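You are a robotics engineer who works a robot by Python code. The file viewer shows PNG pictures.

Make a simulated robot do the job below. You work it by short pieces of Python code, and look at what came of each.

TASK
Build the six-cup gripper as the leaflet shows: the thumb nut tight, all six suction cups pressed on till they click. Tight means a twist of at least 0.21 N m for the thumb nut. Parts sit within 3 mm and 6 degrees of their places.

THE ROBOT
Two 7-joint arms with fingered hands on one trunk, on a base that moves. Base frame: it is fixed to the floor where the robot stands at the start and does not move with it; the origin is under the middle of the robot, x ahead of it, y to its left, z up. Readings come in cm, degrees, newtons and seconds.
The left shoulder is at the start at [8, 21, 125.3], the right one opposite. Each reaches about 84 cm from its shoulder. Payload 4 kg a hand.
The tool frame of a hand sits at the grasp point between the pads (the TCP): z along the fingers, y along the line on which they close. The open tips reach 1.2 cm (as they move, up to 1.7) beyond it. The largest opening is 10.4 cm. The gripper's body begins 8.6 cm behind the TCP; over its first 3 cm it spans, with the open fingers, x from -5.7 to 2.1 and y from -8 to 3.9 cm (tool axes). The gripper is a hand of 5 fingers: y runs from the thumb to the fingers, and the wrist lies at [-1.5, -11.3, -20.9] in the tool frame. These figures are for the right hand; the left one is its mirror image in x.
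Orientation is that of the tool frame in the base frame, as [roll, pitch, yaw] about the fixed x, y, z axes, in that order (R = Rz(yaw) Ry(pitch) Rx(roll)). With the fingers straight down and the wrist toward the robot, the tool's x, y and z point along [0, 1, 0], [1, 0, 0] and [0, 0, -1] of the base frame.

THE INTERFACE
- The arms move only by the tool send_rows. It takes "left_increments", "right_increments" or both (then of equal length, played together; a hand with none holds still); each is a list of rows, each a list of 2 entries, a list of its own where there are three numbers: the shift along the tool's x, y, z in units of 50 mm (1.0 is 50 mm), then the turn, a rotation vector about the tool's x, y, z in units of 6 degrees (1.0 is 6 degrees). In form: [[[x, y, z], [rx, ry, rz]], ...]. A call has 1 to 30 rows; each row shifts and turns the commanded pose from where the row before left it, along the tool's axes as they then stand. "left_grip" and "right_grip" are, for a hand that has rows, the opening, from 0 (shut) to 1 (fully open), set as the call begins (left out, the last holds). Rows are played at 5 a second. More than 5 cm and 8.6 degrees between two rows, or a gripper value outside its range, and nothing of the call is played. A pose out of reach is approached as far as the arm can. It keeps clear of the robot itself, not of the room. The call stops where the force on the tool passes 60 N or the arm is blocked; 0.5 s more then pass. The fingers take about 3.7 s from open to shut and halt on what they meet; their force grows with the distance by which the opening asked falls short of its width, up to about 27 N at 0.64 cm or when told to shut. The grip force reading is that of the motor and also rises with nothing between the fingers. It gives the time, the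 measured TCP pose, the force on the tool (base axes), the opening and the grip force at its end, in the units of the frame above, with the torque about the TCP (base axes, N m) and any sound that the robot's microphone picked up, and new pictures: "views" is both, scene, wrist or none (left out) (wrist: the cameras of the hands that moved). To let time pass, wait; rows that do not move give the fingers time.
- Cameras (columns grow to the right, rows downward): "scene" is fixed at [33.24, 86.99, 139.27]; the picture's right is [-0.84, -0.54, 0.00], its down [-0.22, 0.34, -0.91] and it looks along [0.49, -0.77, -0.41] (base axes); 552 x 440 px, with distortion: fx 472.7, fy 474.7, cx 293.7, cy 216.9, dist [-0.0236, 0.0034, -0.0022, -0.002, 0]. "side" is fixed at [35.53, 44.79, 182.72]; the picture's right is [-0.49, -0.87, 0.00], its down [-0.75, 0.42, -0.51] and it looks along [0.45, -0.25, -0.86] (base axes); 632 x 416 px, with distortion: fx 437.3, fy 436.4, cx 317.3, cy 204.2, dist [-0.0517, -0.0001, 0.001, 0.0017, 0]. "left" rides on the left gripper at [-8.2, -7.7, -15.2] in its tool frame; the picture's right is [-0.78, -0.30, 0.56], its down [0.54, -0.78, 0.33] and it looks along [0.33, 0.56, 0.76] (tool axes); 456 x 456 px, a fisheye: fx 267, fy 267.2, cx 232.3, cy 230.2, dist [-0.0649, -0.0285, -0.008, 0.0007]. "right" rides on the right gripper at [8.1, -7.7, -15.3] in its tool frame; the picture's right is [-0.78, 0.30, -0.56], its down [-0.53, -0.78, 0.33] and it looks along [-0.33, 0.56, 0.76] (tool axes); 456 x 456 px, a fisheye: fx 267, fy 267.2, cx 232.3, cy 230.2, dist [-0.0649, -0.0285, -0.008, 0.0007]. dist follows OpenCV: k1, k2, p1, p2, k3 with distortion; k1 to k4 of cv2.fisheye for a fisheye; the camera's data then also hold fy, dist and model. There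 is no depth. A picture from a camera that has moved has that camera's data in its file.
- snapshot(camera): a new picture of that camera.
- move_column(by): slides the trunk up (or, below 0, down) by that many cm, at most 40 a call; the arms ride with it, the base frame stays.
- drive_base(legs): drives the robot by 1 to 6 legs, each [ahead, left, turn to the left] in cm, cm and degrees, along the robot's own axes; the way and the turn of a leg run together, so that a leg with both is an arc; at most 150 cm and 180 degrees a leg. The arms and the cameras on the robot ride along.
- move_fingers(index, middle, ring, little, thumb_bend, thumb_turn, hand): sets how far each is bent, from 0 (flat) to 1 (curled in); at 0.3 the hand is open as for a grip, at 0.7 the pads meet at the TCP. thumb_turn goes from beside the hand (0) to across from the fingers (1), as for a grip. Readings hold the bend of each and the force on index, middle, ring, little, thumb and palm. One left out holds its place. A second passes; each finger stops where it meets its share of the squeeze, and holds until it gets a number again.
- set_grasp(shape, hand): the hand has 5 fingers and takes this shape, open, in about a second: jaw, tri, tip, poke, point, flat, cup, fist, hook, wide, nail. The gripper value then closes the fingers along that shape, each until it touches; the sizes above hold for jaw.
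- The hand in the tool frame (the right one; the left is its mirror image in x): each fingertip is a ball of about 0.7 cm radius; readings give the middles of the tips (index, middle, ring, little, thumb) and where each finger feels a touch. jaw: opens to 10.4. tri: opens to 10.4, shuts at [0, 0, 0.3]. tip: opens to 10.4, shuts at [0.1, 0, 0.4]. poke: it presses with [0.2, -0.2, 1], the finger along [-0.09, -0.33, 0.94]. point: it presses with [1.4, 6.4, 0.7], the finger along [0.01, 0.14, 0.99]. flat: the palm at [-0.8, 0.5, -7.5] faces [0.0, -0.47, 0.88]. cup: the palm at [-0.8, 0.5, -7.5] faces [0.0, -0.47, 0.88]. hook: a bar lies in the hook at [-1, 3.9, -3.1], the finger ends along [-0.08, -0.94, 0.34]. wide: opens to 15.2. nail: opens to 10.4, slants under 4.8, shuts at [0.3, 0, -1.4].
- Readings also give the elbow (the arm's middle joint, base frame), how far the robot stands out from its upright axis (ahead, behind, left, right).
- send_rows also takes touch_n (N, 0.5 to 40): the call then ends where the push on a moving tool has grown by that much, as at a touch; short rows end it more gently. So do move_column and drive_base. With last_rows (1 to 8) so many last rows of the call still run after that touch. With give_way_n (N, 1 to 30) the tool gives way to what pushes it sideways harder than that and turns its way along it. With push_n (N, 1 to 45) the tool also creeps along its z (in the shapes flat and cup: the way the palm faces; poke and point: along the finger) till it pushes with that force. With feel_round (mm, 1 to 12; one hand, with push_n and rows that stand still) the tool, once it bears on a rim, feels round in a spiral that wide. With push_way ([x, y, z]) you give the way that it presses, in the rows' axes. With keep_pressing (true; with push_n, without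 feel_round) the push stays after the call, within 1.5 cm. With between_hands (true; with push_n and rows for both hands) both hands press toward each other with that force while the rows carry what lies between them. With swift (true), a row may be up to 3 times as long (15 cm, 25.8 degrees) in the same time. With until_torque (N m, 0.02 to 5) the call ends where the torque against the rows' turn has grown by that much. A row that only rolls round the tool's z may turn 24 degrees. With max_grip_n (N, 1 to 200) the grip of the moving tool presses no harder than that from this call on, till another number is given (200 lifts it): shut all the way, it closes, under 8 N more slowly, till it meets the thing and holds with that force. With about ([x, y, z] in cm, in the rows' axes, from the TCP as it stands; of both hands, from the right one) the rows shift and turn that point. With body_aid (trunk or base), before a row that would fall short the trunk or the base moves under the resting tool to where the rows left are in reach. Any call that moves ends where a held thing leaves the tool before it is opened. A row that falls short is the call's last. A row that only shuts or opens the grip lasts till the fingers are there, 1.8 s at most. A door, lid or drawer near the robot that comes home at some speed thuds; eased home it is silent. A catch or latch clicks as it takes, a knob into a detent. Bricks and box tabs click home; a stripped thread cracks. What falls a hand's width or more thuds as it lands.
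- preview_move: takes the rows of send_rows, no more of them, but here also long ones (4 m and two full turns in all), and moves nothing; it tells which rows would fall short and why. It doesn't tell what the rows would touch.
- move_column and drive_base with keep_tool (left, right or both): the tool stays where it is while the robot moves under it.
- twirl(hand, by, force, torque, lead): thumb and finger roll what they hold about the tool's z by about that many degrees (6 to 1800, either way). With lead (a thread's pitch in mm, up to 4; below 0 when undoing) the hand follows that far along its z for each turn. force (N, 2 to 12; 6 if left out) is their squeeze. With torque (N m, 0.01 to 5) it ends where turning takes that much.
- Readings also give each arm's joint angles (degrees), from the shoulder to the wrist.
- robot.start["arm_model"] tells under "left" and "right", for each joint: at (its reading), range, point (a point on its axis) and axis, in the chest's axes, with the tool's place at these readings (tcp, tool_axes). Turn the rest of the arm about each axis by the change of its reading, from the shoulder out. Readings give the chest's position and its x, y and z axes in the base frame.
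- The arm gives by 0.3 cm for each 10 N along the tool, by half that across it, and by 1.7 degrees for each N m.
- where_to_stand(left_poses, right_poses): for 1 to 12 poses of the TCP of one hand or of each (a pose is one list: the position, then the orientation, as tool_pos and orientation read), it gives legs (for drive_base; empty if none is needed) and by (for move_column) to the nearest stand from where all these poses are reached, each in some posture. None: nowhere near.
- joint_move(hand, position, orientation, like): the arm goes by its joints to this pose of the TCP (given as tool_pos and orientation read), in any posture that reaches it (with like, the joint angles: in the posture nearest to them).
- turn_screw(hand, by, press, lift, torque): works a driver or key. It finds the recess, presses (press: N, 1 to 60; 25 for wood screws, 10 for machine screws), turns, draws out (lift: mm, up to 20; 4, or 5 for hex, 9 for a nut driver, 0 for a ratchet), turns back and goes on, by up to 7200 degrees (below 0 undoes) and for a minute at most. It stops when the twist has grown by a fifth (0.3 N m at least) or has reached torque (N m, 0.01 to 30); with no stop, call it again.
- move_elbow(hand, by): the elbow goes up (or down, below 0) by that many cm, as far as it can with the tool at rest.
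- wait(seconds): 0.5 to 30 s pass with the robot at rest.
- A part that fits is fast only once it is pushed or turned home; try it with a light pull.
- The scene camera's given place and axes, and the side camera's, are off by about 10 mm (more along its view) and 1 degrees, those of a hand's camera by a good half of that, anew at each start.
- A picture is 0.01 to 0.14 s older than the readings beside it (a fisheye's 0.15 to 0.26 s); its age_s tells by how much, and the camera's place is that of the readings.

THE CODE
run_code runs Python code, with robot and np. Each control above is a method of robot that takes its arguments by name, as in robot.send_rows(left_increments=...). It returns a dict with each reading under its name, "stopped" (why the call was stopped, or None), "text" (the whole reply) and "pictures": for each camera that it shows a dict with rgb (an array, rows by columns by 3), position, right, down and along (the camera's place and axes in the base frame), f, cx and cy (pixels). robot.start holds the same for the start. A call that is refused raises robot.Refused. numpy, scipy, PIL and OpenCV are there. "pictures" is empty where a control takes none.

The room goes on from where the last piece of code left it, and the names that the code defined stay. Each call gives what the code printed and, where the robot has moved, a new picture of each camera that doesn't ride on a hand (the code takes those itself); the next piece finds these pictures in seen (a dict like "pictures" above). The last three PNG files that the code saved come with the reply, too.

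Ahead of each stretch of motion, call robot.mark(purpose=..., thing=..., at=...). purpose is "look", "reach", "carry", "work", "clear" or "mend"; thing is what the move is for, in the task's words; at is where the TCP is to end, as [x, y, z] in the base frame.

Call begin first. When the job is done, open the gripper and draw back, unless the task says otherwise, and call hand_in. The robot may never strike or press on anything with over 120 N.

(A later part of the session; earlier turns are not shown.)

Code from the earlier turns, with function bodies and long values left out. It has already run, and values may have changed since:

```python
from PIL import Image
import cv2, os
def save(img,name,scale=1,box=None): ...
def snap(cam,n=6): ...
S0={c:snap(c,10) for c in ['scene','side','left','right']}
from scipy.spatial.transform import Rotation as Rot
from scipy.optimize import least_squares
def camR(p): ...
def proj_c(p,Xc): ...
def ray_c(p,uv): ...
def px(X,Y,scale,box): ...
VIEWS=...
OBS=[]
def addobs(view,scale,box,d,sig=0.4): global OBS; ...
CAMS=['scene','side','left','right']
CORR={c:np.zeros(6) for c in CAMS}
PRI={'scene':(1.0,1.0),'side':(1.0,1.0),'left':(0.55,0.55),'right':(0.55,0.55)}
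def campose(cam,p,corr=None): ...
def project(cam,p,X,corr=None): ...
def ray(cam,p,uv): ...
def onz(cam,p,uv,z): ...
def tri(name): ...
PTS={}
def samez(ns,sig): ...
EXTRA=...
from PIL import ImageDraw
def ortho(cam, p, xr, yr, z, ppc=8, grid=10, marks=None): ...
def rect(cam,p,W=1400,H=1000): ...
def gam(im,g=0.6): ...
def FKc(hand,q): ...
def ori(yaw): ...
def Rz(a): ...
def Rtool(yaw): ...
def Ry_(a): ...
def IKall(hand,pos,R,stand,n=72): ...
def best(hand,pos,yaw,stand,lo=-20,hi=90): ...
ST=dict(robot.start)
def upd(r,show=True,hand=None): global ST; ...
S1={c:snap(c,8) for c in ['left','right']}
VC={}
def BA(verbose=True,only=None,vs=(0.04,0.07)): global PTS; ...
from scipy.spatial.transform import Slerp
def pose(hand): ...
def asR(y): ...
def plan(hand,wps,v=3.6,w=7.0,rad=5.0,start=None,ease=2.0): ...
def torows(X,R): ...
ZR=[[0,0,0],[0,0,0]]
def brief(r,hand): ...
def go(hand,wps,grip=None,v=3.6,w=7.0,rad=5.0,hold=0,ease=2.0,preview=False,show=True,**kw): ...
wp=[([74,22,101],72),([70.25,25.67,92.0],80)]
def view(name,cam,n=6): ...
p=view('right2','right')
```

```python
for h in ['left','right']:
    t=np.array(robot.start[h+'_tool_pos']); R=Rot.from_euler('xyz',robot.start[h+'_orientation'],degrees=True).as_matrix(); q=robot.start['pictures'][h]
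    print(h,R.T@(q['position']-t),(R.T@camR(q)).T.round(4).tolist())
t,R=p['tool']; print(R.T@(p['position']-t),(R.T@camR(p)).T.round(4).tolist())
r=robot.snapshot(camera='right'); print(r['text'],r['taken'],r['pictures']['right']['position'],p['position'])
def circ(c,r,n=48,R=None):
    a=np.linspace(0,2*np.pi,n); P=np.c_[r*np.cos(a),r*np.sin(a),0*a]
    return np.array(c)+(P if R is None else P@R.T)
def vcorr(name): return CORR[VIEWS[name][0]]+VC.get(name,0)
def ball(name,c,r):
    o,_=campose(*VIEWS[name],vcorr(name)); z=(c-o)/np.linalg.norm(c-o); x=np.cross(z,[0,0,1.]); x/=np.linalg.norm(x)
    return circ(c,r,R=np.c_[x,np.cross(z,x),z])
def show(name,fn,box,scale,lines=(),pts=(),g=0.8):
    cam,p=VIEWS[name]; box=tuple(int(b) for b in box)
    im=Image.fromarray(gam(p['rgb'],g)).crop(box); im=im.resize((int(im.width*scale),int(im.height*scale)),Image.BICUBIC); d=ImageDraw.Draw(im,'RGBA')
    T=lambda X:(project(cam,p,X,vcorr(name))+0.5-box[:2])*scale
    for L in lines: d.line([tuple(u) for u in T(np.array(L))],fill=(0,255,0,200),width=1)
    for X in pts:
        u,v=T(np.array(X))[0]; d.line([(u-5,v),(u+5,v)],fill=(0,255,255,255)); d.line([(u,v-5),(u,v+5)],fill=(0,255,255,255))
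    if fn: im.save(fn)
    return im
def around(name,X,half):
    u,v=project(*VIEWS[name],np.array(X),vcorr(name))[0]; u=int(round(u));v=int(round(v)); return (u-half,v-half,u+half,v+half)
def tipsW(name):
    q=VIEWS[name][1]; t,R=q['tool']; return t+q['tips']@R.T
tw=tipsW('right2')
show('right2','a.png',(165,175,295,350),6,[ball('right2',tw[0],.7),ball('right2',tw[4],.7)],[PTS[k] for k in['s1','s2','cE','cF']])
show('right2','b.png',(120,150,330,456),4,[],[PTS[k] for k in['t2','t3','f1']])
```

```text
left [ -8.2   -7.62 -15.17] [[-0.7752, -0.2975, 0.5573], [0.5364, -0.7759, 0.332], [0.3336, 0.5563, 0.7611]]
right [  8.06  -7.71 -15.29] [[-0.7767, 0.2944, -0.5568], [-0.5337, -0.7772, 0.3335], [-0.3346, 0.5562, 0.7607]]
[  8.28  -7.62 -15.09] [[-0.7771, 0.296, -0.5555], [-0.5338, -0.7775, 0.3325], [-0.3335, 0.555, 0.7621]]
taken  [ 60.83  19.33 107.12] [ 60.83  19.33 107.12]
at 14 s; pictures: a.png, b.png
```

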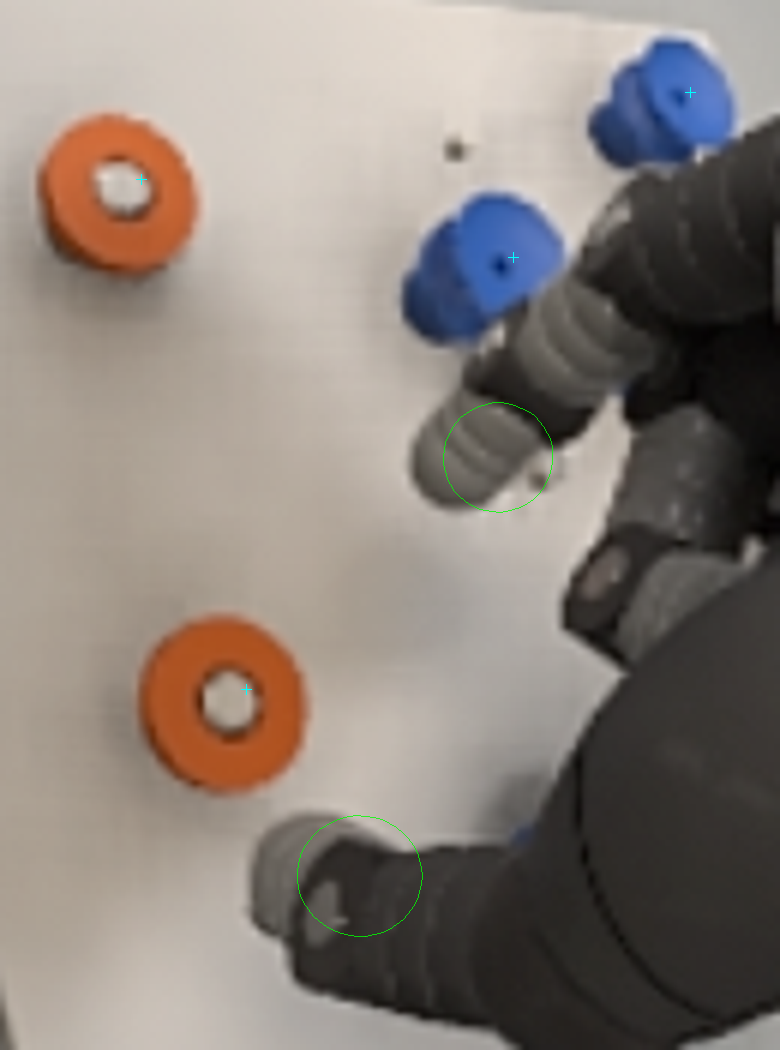

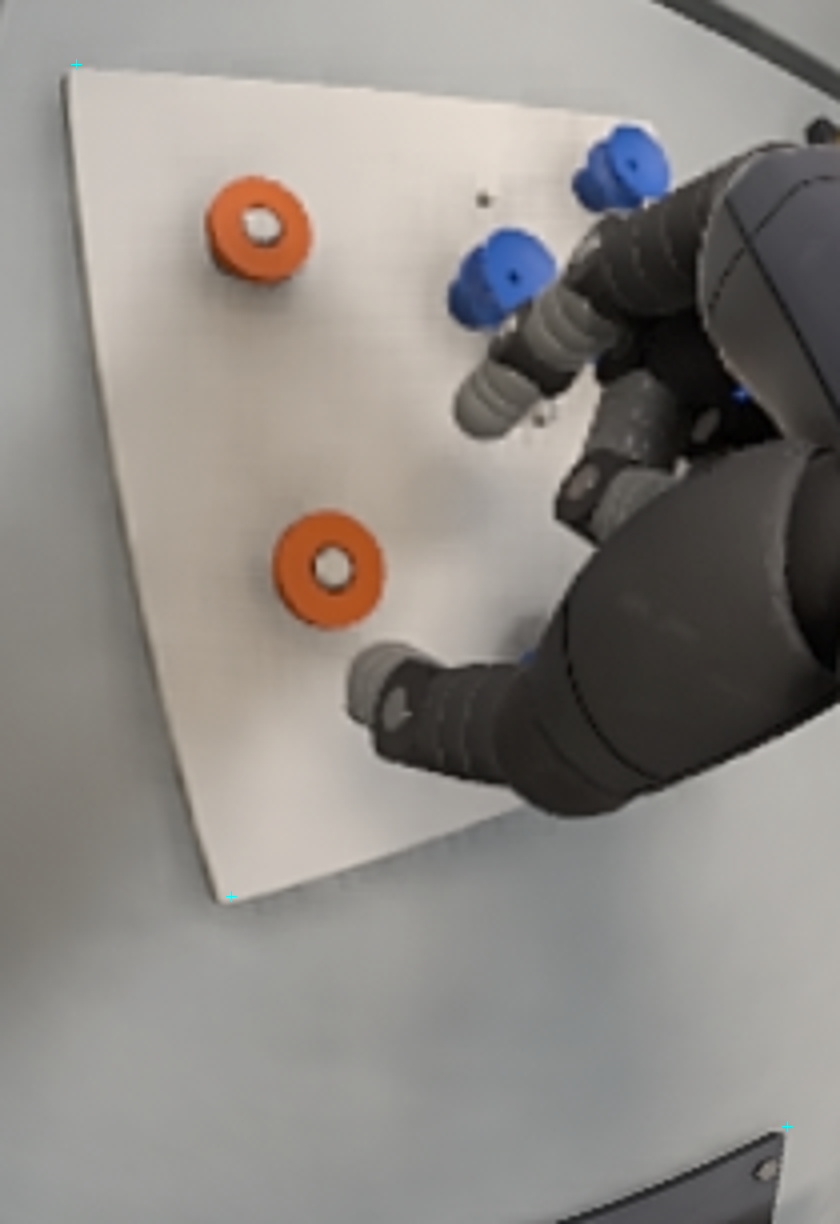

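```python
MOUNT={}
for h,t0 in [('left',[-8.2,-7.67,-15.19]),('right',[8.09,-7.70,-15.28])]:
    R=Rot.from_euler('xyz',robot.start[h+'_orientation'],degrees=True).as_matrix(); MOUNT[h]=(np.array(t0),R.T@camR(robot.start['pictures'][h]))
def toolfrom(h,q):
    R=camR(q)@MOUNT[h][1].T; return np.array(q['position'])-R@MOUNT[h][0],R
def rpose(hand): return np.array(ST[hand+'_tool_pos'],float), Rot.from_euler('xyz',ST[hand+'_orientation'],degrees=True).as_matrix()
def pose(hand): return toolfrom(hand,robot.snapshot(camera=hand)['pictures'][hand])
def eul(R): return Rot.from_matrix(R).as_euler('xyz',degrees=True)
p['tool']=toolfrom('right',p); print(p['tool'][0],eul(p['tool'][1]))
TIPOBS=[]
def tipres(pt,co):
    r=[]
    for h,X,uv,s in TIPOBS:
        c=co[h]; Xn=MOUNT[h][1].T@(np.array(X)-MOUNT[h][0]); Xc=(Xn-c[:3])@Rot.from_rotvec(np.radians(c[3:])).as_matrix()
        r.append((proj_c(S0[h],Xc)[0]-uv)/s)
    return np.concatenate(r)
EXTRA.append(tipres)
TIPOBS+= [('right',p['tips'][0],np.array(px(465,456,6,(165,175))),1.0),('right',p['tips'][4],np.array(px(311,874,6,(165,175))),1.0)]
addobs('right2',6,(165,175),dict(s1=(232,699),s2=(127,185),cE=(501,264),cF=(678,96)))
addobs('right2',4,(120,150),dict(t3=(67,69),t2=(225,902),f1=(782,1132),t4=(651,121)))
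BA(only=['s1','s2','cE','cF','t2','t3','t4','f1','pF','pN','stud'])
```

```text
[70.11 25.49 91.82] [-179.99   -0.16  169.84]
scene [-0.    0.68  1.66  0.46  0.33 -0.21] [0.26 0.24 0.23 0.13 0.15 0.13]
side [ 0.91  0.07  0.08  0.01 -0.25  0.07] [0.33 0.39 0.23 0.21 0.18 0.12]
left [-0.35 -0.02 -0.58 -0.01  0.39 -0.34] [0.17 0.16 0.16 0.15 0.17 0.14]
right [-0.05 -0.29 -0.03 -0.23  0.07 -0.38] [0.07 0.07 0.14 0.12 0.12 0.11]
left0 [ 0.01  0.   -0.   -0.01  0.02 -0.01]
right0 [-0.    0.01 -0.01 -0.03  0.    0.  ]
left1 [-0.01 -0.   -0.    0.01 -0.02 -0.  ]
right1 [-0.01  0.    0.    0.02 -0.03 -0.02]
right2 [ 0.02  0.01  0.   -0.02  0.04  0.02]
cE [73.31 34.18 87.57] [0.09 0.09 0.16] side0:0.2 scene0:0.1 right0:0.0 left0:0.4 left1:0.2 right2:0.0
cF [77.   40.07 87.57] [0.11 0.1  0.16] side0:0.3 scene0:0.1 right0:0.2 left0:0.2 left1:0.1 right2:0.3
f1 [91.7   9.44 85.34] [0.12 0.08 0.18] side0:0.5 left0:0.5 scene0:0.1 right0:0.3 right1:0.2 left1:0.3 right2:0.3
pF [89.82  2.39 93.94] [0.1  0.08 0.18] side0:0.4 scene0:0.1 right0:0.4 right1:0.1 left1:0.7
pN [83.94  1.04 93.95] [0.1  0.08 0.18] side0:0.2 scene0:0.4 right0:0.3 right1:0.2
s1 [70.28 25.53 87.03] [0.08 0.07 0.17] side0:0.3 scene0:0.1 right0:0.3 left0:0.3 left1:0.4 right2:0.0
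s2 [66.69 32.64 87.04] [0.09 0.09 0.16] side0:0.1 scene0:0.1 right0:0.1 left0:0.1 left1:0.1 right2:0.1
stud [86.89  1.7  94.94] [0.1  0.08 0.18] side0:0.4 scene0:0.4 right0:0.2 right1:0.1 left1:0.3
t2 [69.97 17.59 85.45] [0.08 0.07 0.17] side0:0.5 scene0:0.4 right0:0.4 left0:0.3 right2:0.2
t3 [60.94 35.24 85.45] [0.09 0.09 0.16] side0:0.1 scene0:0.3 left0:0.9 left1:0.1 right2:0.0
t4 [79.48 44.7  85.45] [0.12 0.11 0.17] side0:0.2 scene0:0.1 left0:0.6 left1:0.2 right2:0.2
at 14 s; pictures: none, as the robot has not moved
```

```python
def score(rgb,kind):
    f=rgb.astype(np.float32); R,G,B=f[...,0],f[...,1],f[...,2]
    return {'orange':R-0.5*(G+B),'blue':B-0.5*(R+G),'brass':0.5*(R+G)-B,'red':R-0.5*(G+B),'dark':-(R+G+B)/3}[kind]
def contour(name,X,kind,half,th=None,up=6):
    cam,q=VIEWS[name]; b=list(around(name,X,half)); b[0]=max(b[0],0); b[1]=max(b[1],0)
    s=score(q['rgb'],kind)[b[1]:b[3],b[0]:b[2]]; S=cv2.resize(s,None,fx=up,fy=up,interpolation=cv2.INTER_CUBIC)
    if th is None:
        th=(S.max()+np.median(S))/2
        for i in range(5): th=(np.median(S[S>th])+np.median(S[S<=th]))/2
    cs,_=cv2.findContours((S>th).astype(np.uint8),cv2.RETR_EXTERNAL,cv2.CHAIN_APPROX_NONE)
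    c0=tuple(((project(cam,q,X,vcorr(name))[0]+0.5-b[:2])*up).tolist())
    c=max([c for c in cs if len(c)>30],key=lambda c:cv2.pointPolygonTest(c,c0,True))[:,0,:]
    return (c[::4]+0.5)/up-0.5+b[:2]
def sdhull(uv,P):
    H=P[cv2.convexHull(P.astype(np.float32),returnPoints=False)[:,0]]; E=np.roll(H,-1,0)-H; N=np.c_[E[:,1],-E[:,0]]; N/=np.linalg.norm(N,axis=1)[:,None]+1e-12
    if ((H.mean(0)-H[0])@N[0])>0: N=-N
    return (uv@N.T-(H*N).sum(1)).max(1)
def tiltR(a): return Rot.from_rotvec(np.radians([a[0],a[1],0])).as_matrix()
def rings(c,prof,tilt=(0,0)):
    R=tiltR(tilt); return [circ(np.array(c)+R[:,2]*z,r,49,R) for r,z in prof]
def sdrev(name,uv,c,prof,tilt=(0,0)):
    C=[project(*VIEWS[name],L[:-1],vcorr(name)) for L in rings(c,prof,tilt)]
    return np.min([sdhull(uv,np.r_[C[i],C[i+1]]) for i in range(len(C)-1)],0)
vs=['scene0','side0','right0','left1','right2']
CT={(v,k):contour(v,PTS[k]-[0,0,.3],'orange',25 if v=='right2' else 13) for v in vs for k in['s1','s2']}
def f(x):
    prof=[(x[5],-x[6]/2),(x[5],x[6]/2)]
    return np.concatenate([sdrev(v,c,[x[0],x[1],x[4]] if k=='s1' else [x[2],x[3],x[4]],prof)-x[7] for (v,k),c in CT.items()])
s=least_squares(f,[70.28,25.53,66.69,32.64,86.6,1.3,.4,0],loss='soft_l1',f_scale=0.3,diff_step=1e-5); print(s.x,np.std(s.fun))
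SEAL=[(s.x[5],-s.x[6]/2),(s.x[5],s.x[6]/2)]; SP={'s1':np.r_[s.x[:2],s.x[4]],'s2':s.x[2:5].copy()}
show('right2','a.png',(165,175,295,350),6,rings(SP['s1'],SEAL)+rings(SP['s2'],SEAL))
show('scene0','b.png',(280,305,325,370),16,rings(SP['s1'],SEAL)+rings(SP['s2'],SEAL))
```

```text
[70.31 25.5  66.68 32.63 86.81  1.23  0.24  0.43] 0.17580095751333596
at 14 s; pictures: a.png, b.png
```

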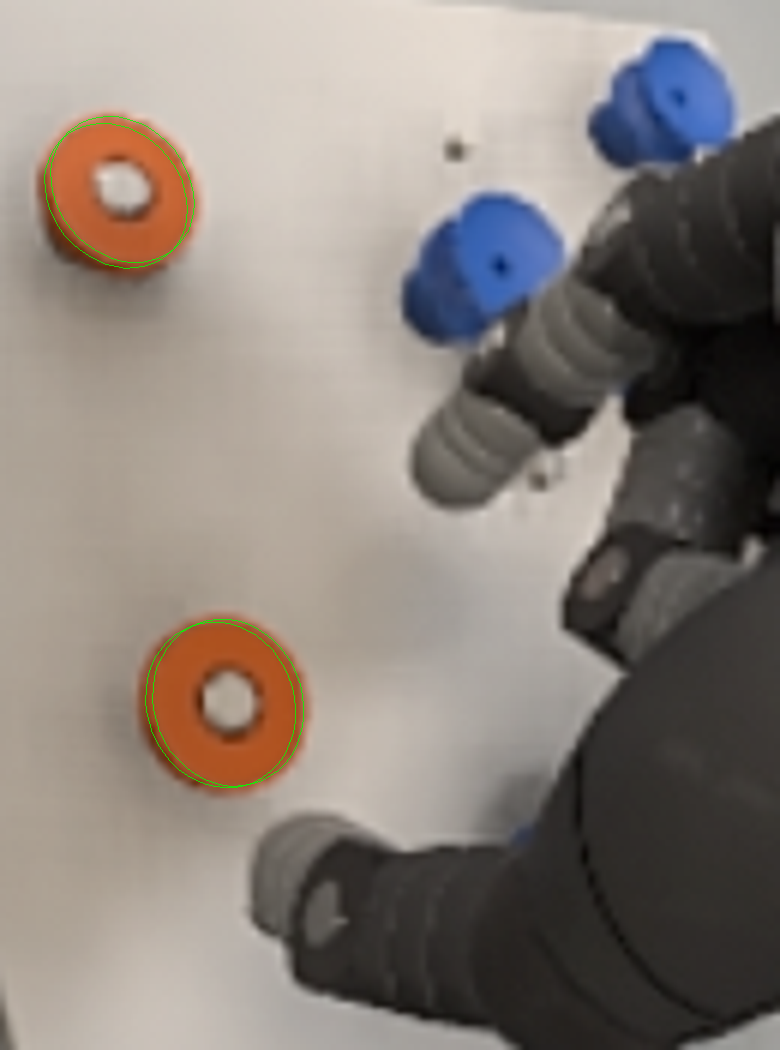

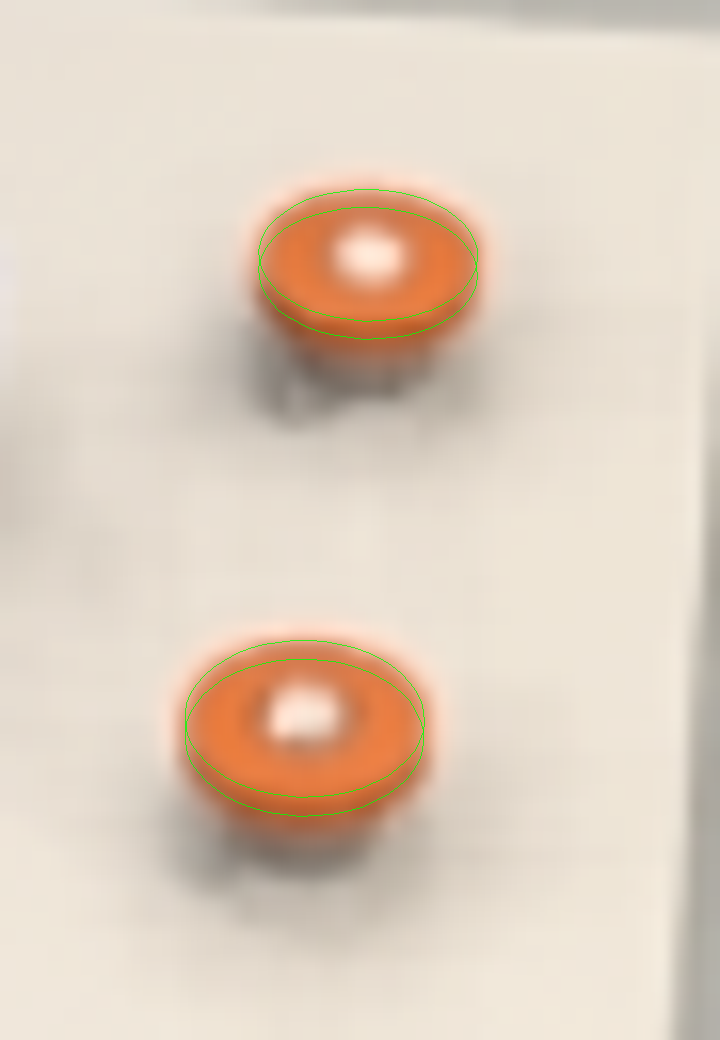

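```python
def view(name,cam,n=6):
    q=snap(cam,n)
    if cam in('left','right'): q['tool']=toolfrom(cam,q); q['tips']=np.array(ST[cam+'_fingertips']); print(name,'tool',q['tool'][0],eul(q['tool'][1]))
    VIEWS[name]=(cam,q); return q
go('right',[([70.31,25.52,87.17],80)],v=1.6,hold=1)
view('right3','right'); tw=tipsW('right3')
show('right3','a.png',(165,205,305,345),7,rings(SP['s1'],SEAL)+rings(SP['s2'],SEAL)+[ball('right3',tw[0],.7),ball('right3',tw[4],.7)])
show('right3','b.png',(120,130,350,456),4,[],[PTS[k] for k in['t2','t3','f1','cE','cF','s2']])
print((tw[0]+tw[4])/2)
```

```text
time: 15.4
right_tool_pos: [70.44, 25.56, 87.39]
right_orientation: [-179.8, -0.2, 170.3]
right_contact_force: [0.2, 0.7, -0.7]
right_wrist_torque: [0.0, -0.02, -0.01]
right_width: 4.38
right_grasp_force: 0.0
right_finger forces: [0.0, 0.0, 0.0, 0.1, 0.0, 0.0]
right_joint angles: [-41.0, 19.0, 1.0, 90.6, 23.1, -80.6, -38.2]
right joints allow a turn about the tool's z of: [210.0, -160.0]
index [0.01 2.87 0.4 ] thumb [ 0.01 -2.94  0.32] mid [ 0.01 -0.03  0.36]
right3 tool [70.34 25.54 87.21] [-179.91   -0.1   170.33]
[70.32 25.51 86.85]
at 15 s; pictures: scene, side, a.png, b.png
```

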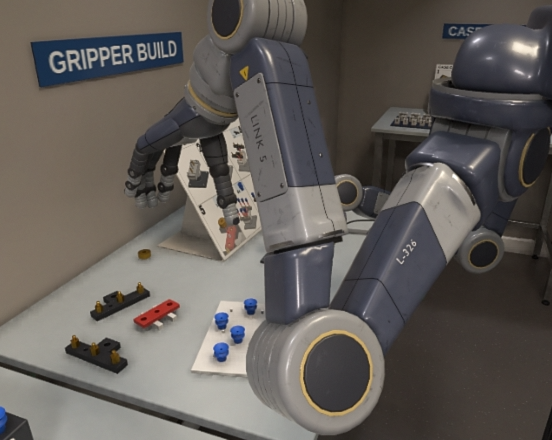

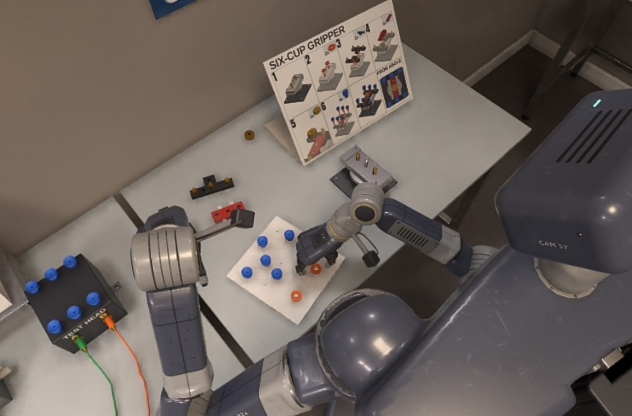

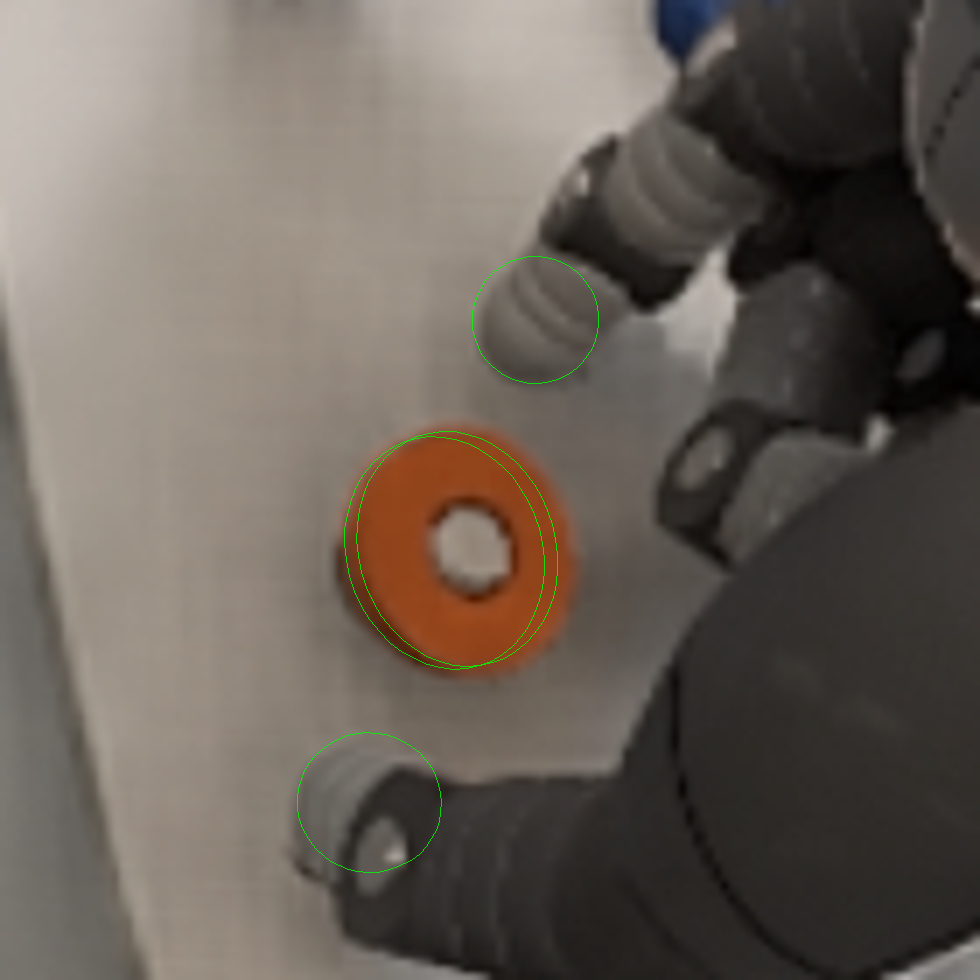

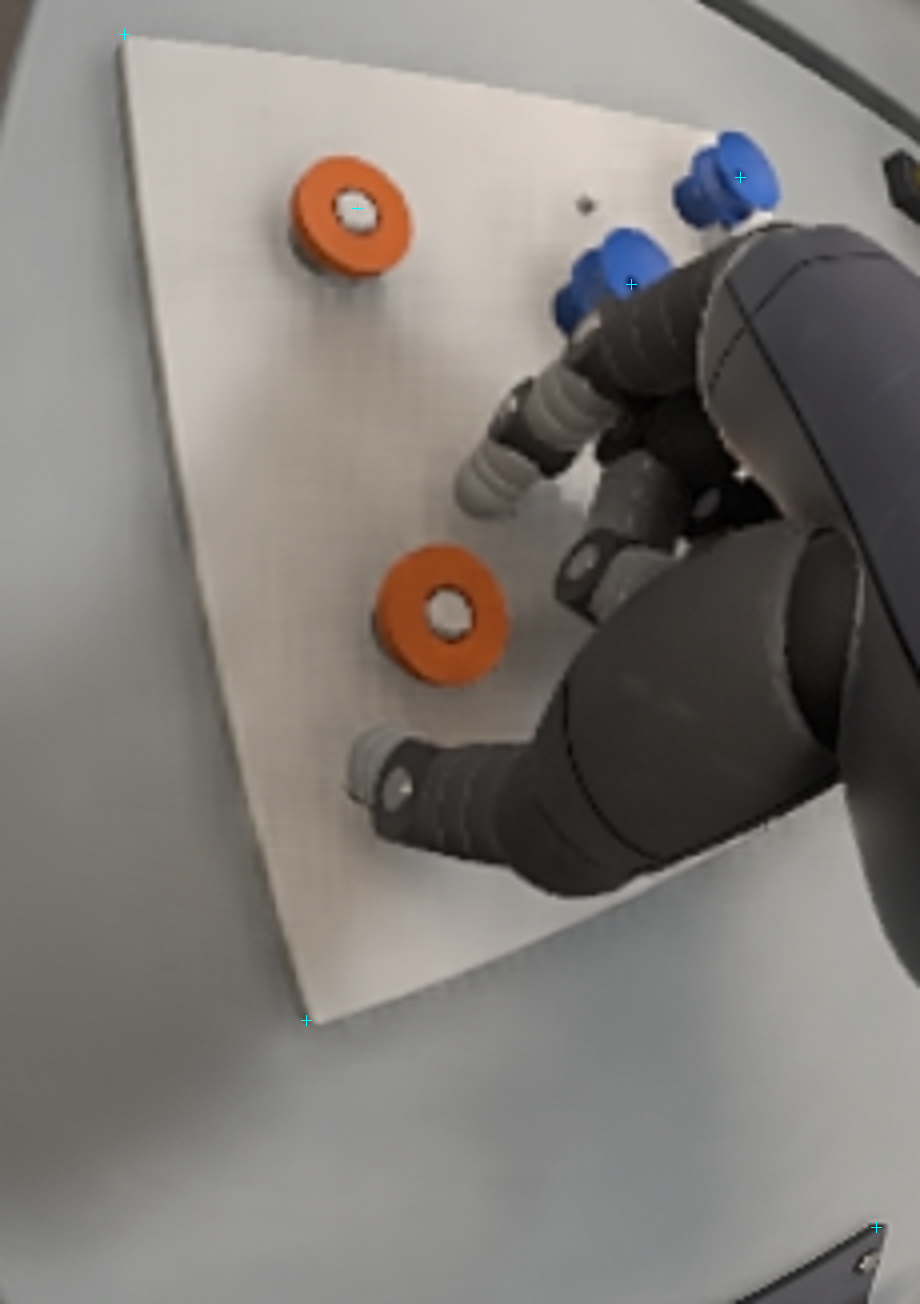

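```python
addobs('right3',4,(120,130),dict(t3=(125,38),t2=(314,1024),f1=(884,1223),s1=(450,612),s2=(358,209),cE=(632,286),cF=(740,179)))
r=go('right',[],grip=0,hold=1,max_grip_n=8,views='wrist')
print(toolfrom('right',r['pictures']['right'])[0])
view('right4','right'); tw=tipsW('right4')
show('right4','a.png',(165,205,305,345),7,rings(SP['s1'],SEAL)+[ball('right4',tw[0],.7),ball('right4',tw[4],.7)])
```

```text
time: 17.3
right_tool_pos: [70.46, 25.53, 87.42]
right_orientation: [-179.9, -0.2, 170.3]
right_contact_force: [-0.5, -1.1, 0.6]
right_mean force: [-0.15, -0.38, 0.22]
right_wrist_torque: [0.0, -0.02, 0.03]
right_width: 1.96
right_grasp_force: 8.0
right_finger forces: [7.1, 0.0, 0.1, 0.0, 8.1, 0.0]
right_touch: [[0.06, 1.33, 0.43], -, -, -, [0.1, -1.12, 0.29]]
right_joint angles: [-41.0, 19.1, 1.0, 90.7, 23.1, -80.7, -38.2]
right joints allow a turn about the tool's z of: [210.0, -160.0]
index [0.06 1.77 0.45] thumb [ 0.   -1.67  0.25] mid [0.03 0.05 0.35]
[70.35 25.51 87.24]
right4 tool [70.35 25.51 87.24] [-179.92   -0.13  170.3 ]
at 17 s; pictures: scene, side, a.png
```

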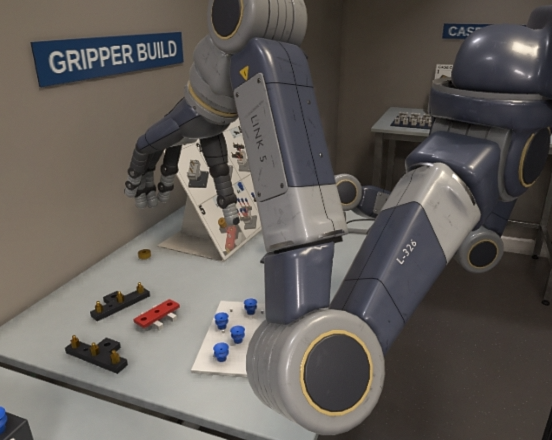

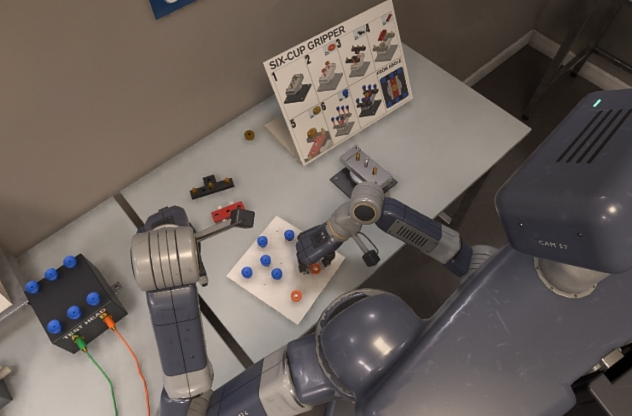

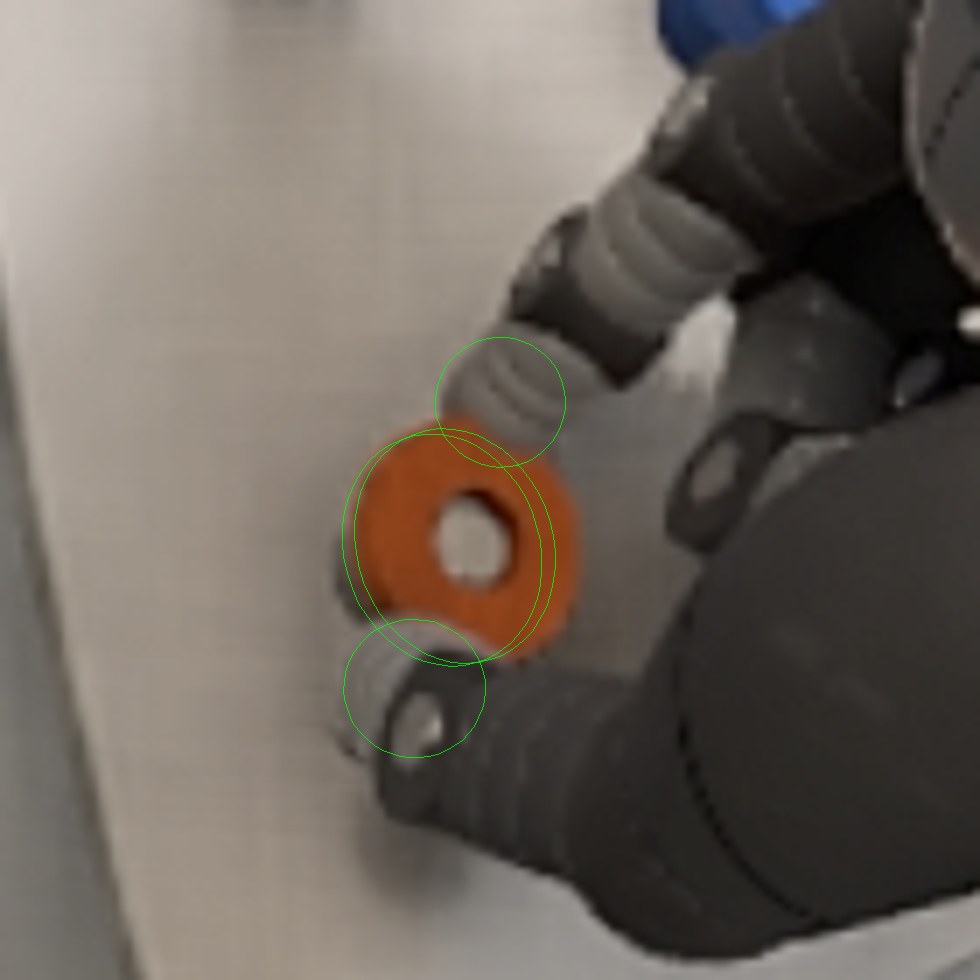

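```python
robot.mark(purpose='carry',thing='first orange seal ring',at=[89.8,2.4,93.0])
t,_=pose('right')
wp=[([t[0],t[1],94],80),([82,12,100],80),([89.82,2.39,99],80),([89.82,2.39,96.2],80)]
go('right',wp,preview=True,rad=4)
go('right',wp,rad=4,v=3.2,hold=1)
view('right5','right'); tw=tipsW('right5')
t,R=VIEWS['right5'][1]['tool']
show('right5','a.png',(135,190,315,370),6,rings(t+R@[0,0.08,0.35],SEAL),[PTS[k] for k in['pF','pN','stud']])
save(VIEWS['right5'][1]['rgb'],'b.png',2.5)
```

```text
13 rows; every row is in reach
right fingertips at the last pose, as now bent (base frame): [[89.9, 4.2, 96.0], [90.5, 1.9, 101.6], [92.0, 1.3, 102.4], [93.1, 1.0, 103.0], [89.4, 0.8, 96.1]]
time: 20.7
right_tool_pos: [89.69, 2.46, 96.46]
right_orientation: [-179.8, 0.1, 170.0]
right_contact_force: [-0.1, -0.2, -0.5]
right_wrist_torque: [0.04, 0.01, 0.02]
right_width: 2.02
right_grasp_force: 7.7
right_finger forces: [7.5, 0.0, 0.0, 0.0, 7.5, 0.1]
right_touch: [[0.06, 1.34, 0.35], -, -, -, [0.12, -1.03, 0.21]]
right_joint angles: [-7.4, 46.0, 12.8, 69.9, 28.8, -107.3, -71.5]
right joints allow a turn about the tool's z of: [220.0, -80.0]
index [-0.03  1.87  0.44] thumb [ 0.   -1.67  0.25] mid [-0.01  0.1   0.34]
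right5 tool [89.64  2.55 96.38] [-179.74    0.14  170.05]
at 21 s; pictures: scene, side, a.png, b.png
```

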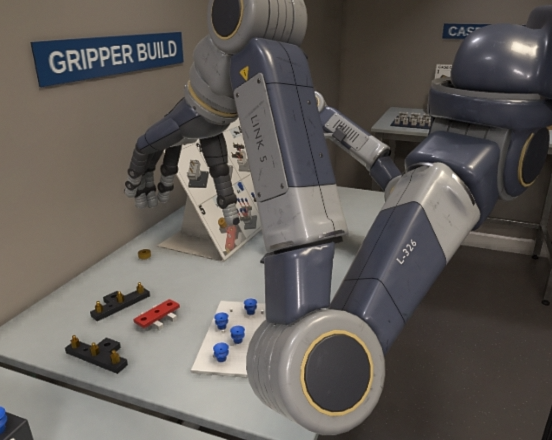

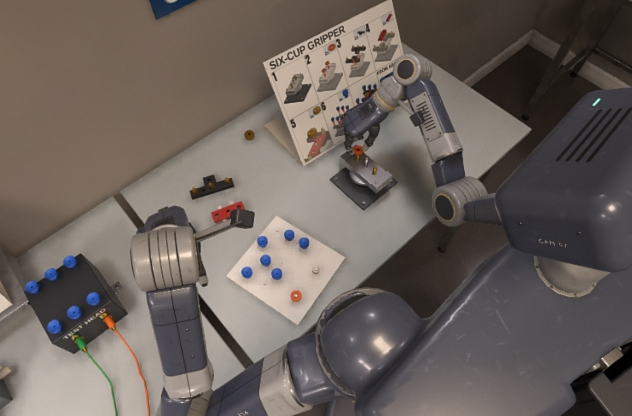

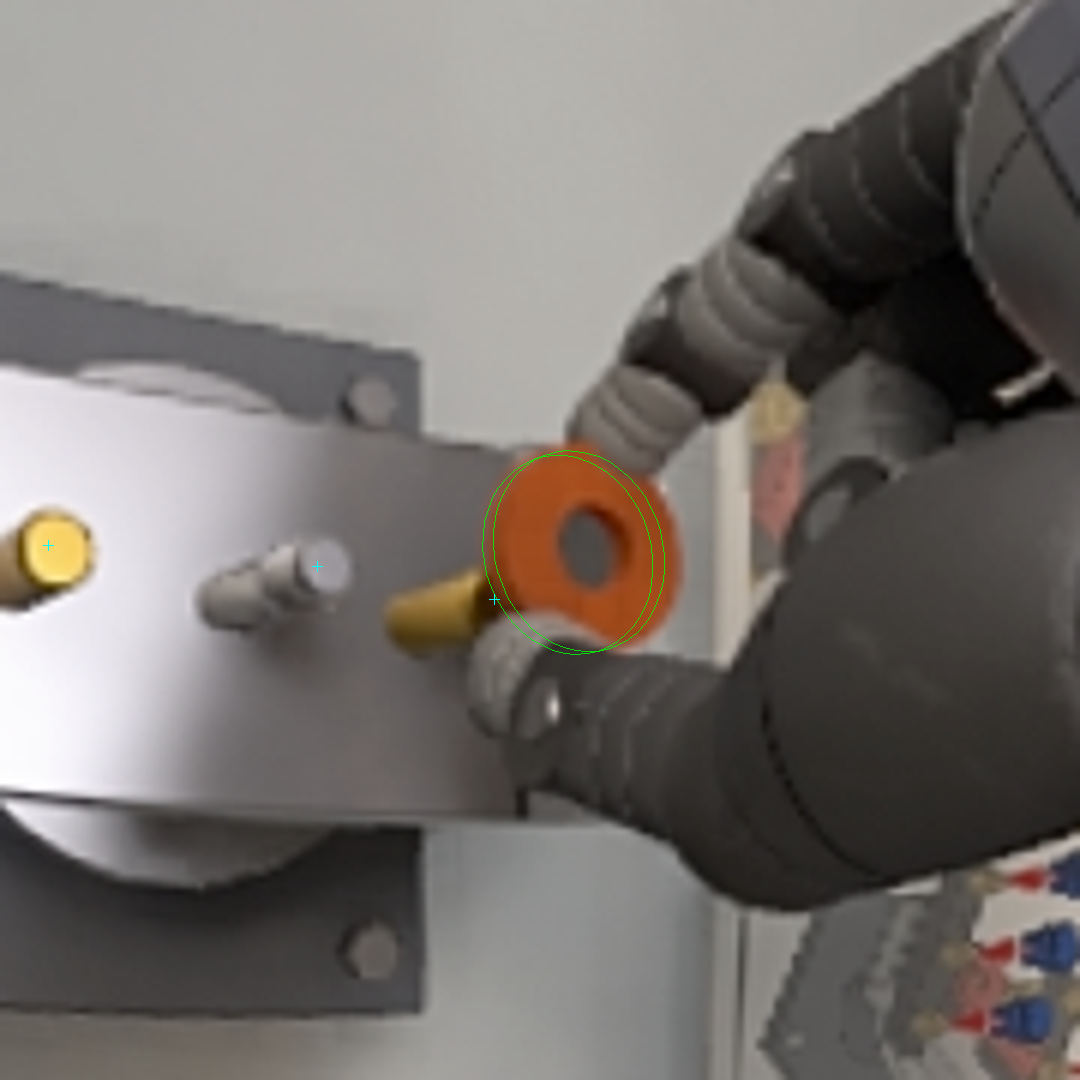

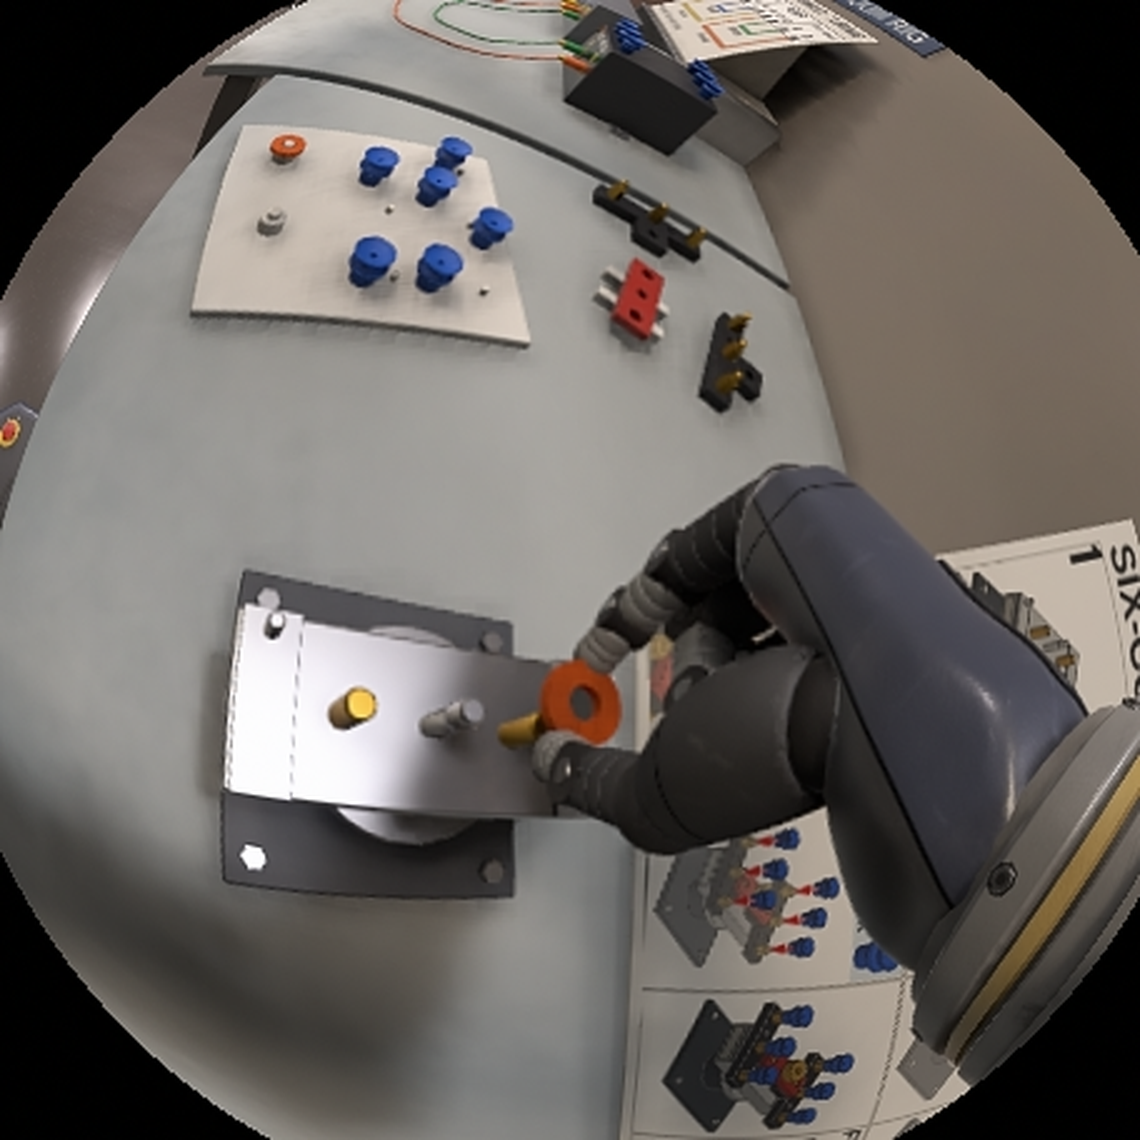

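```python
view('side5','side',8)
show('right5','a.png',(80,220,230,370),7,g=1.0)
show('right5','b.png',(65,40,315,175),5)
show('side5','c.png',(330,130,400,200),15)
```

```text
at 21 s; pictures: a.png, b.png, c.png
```

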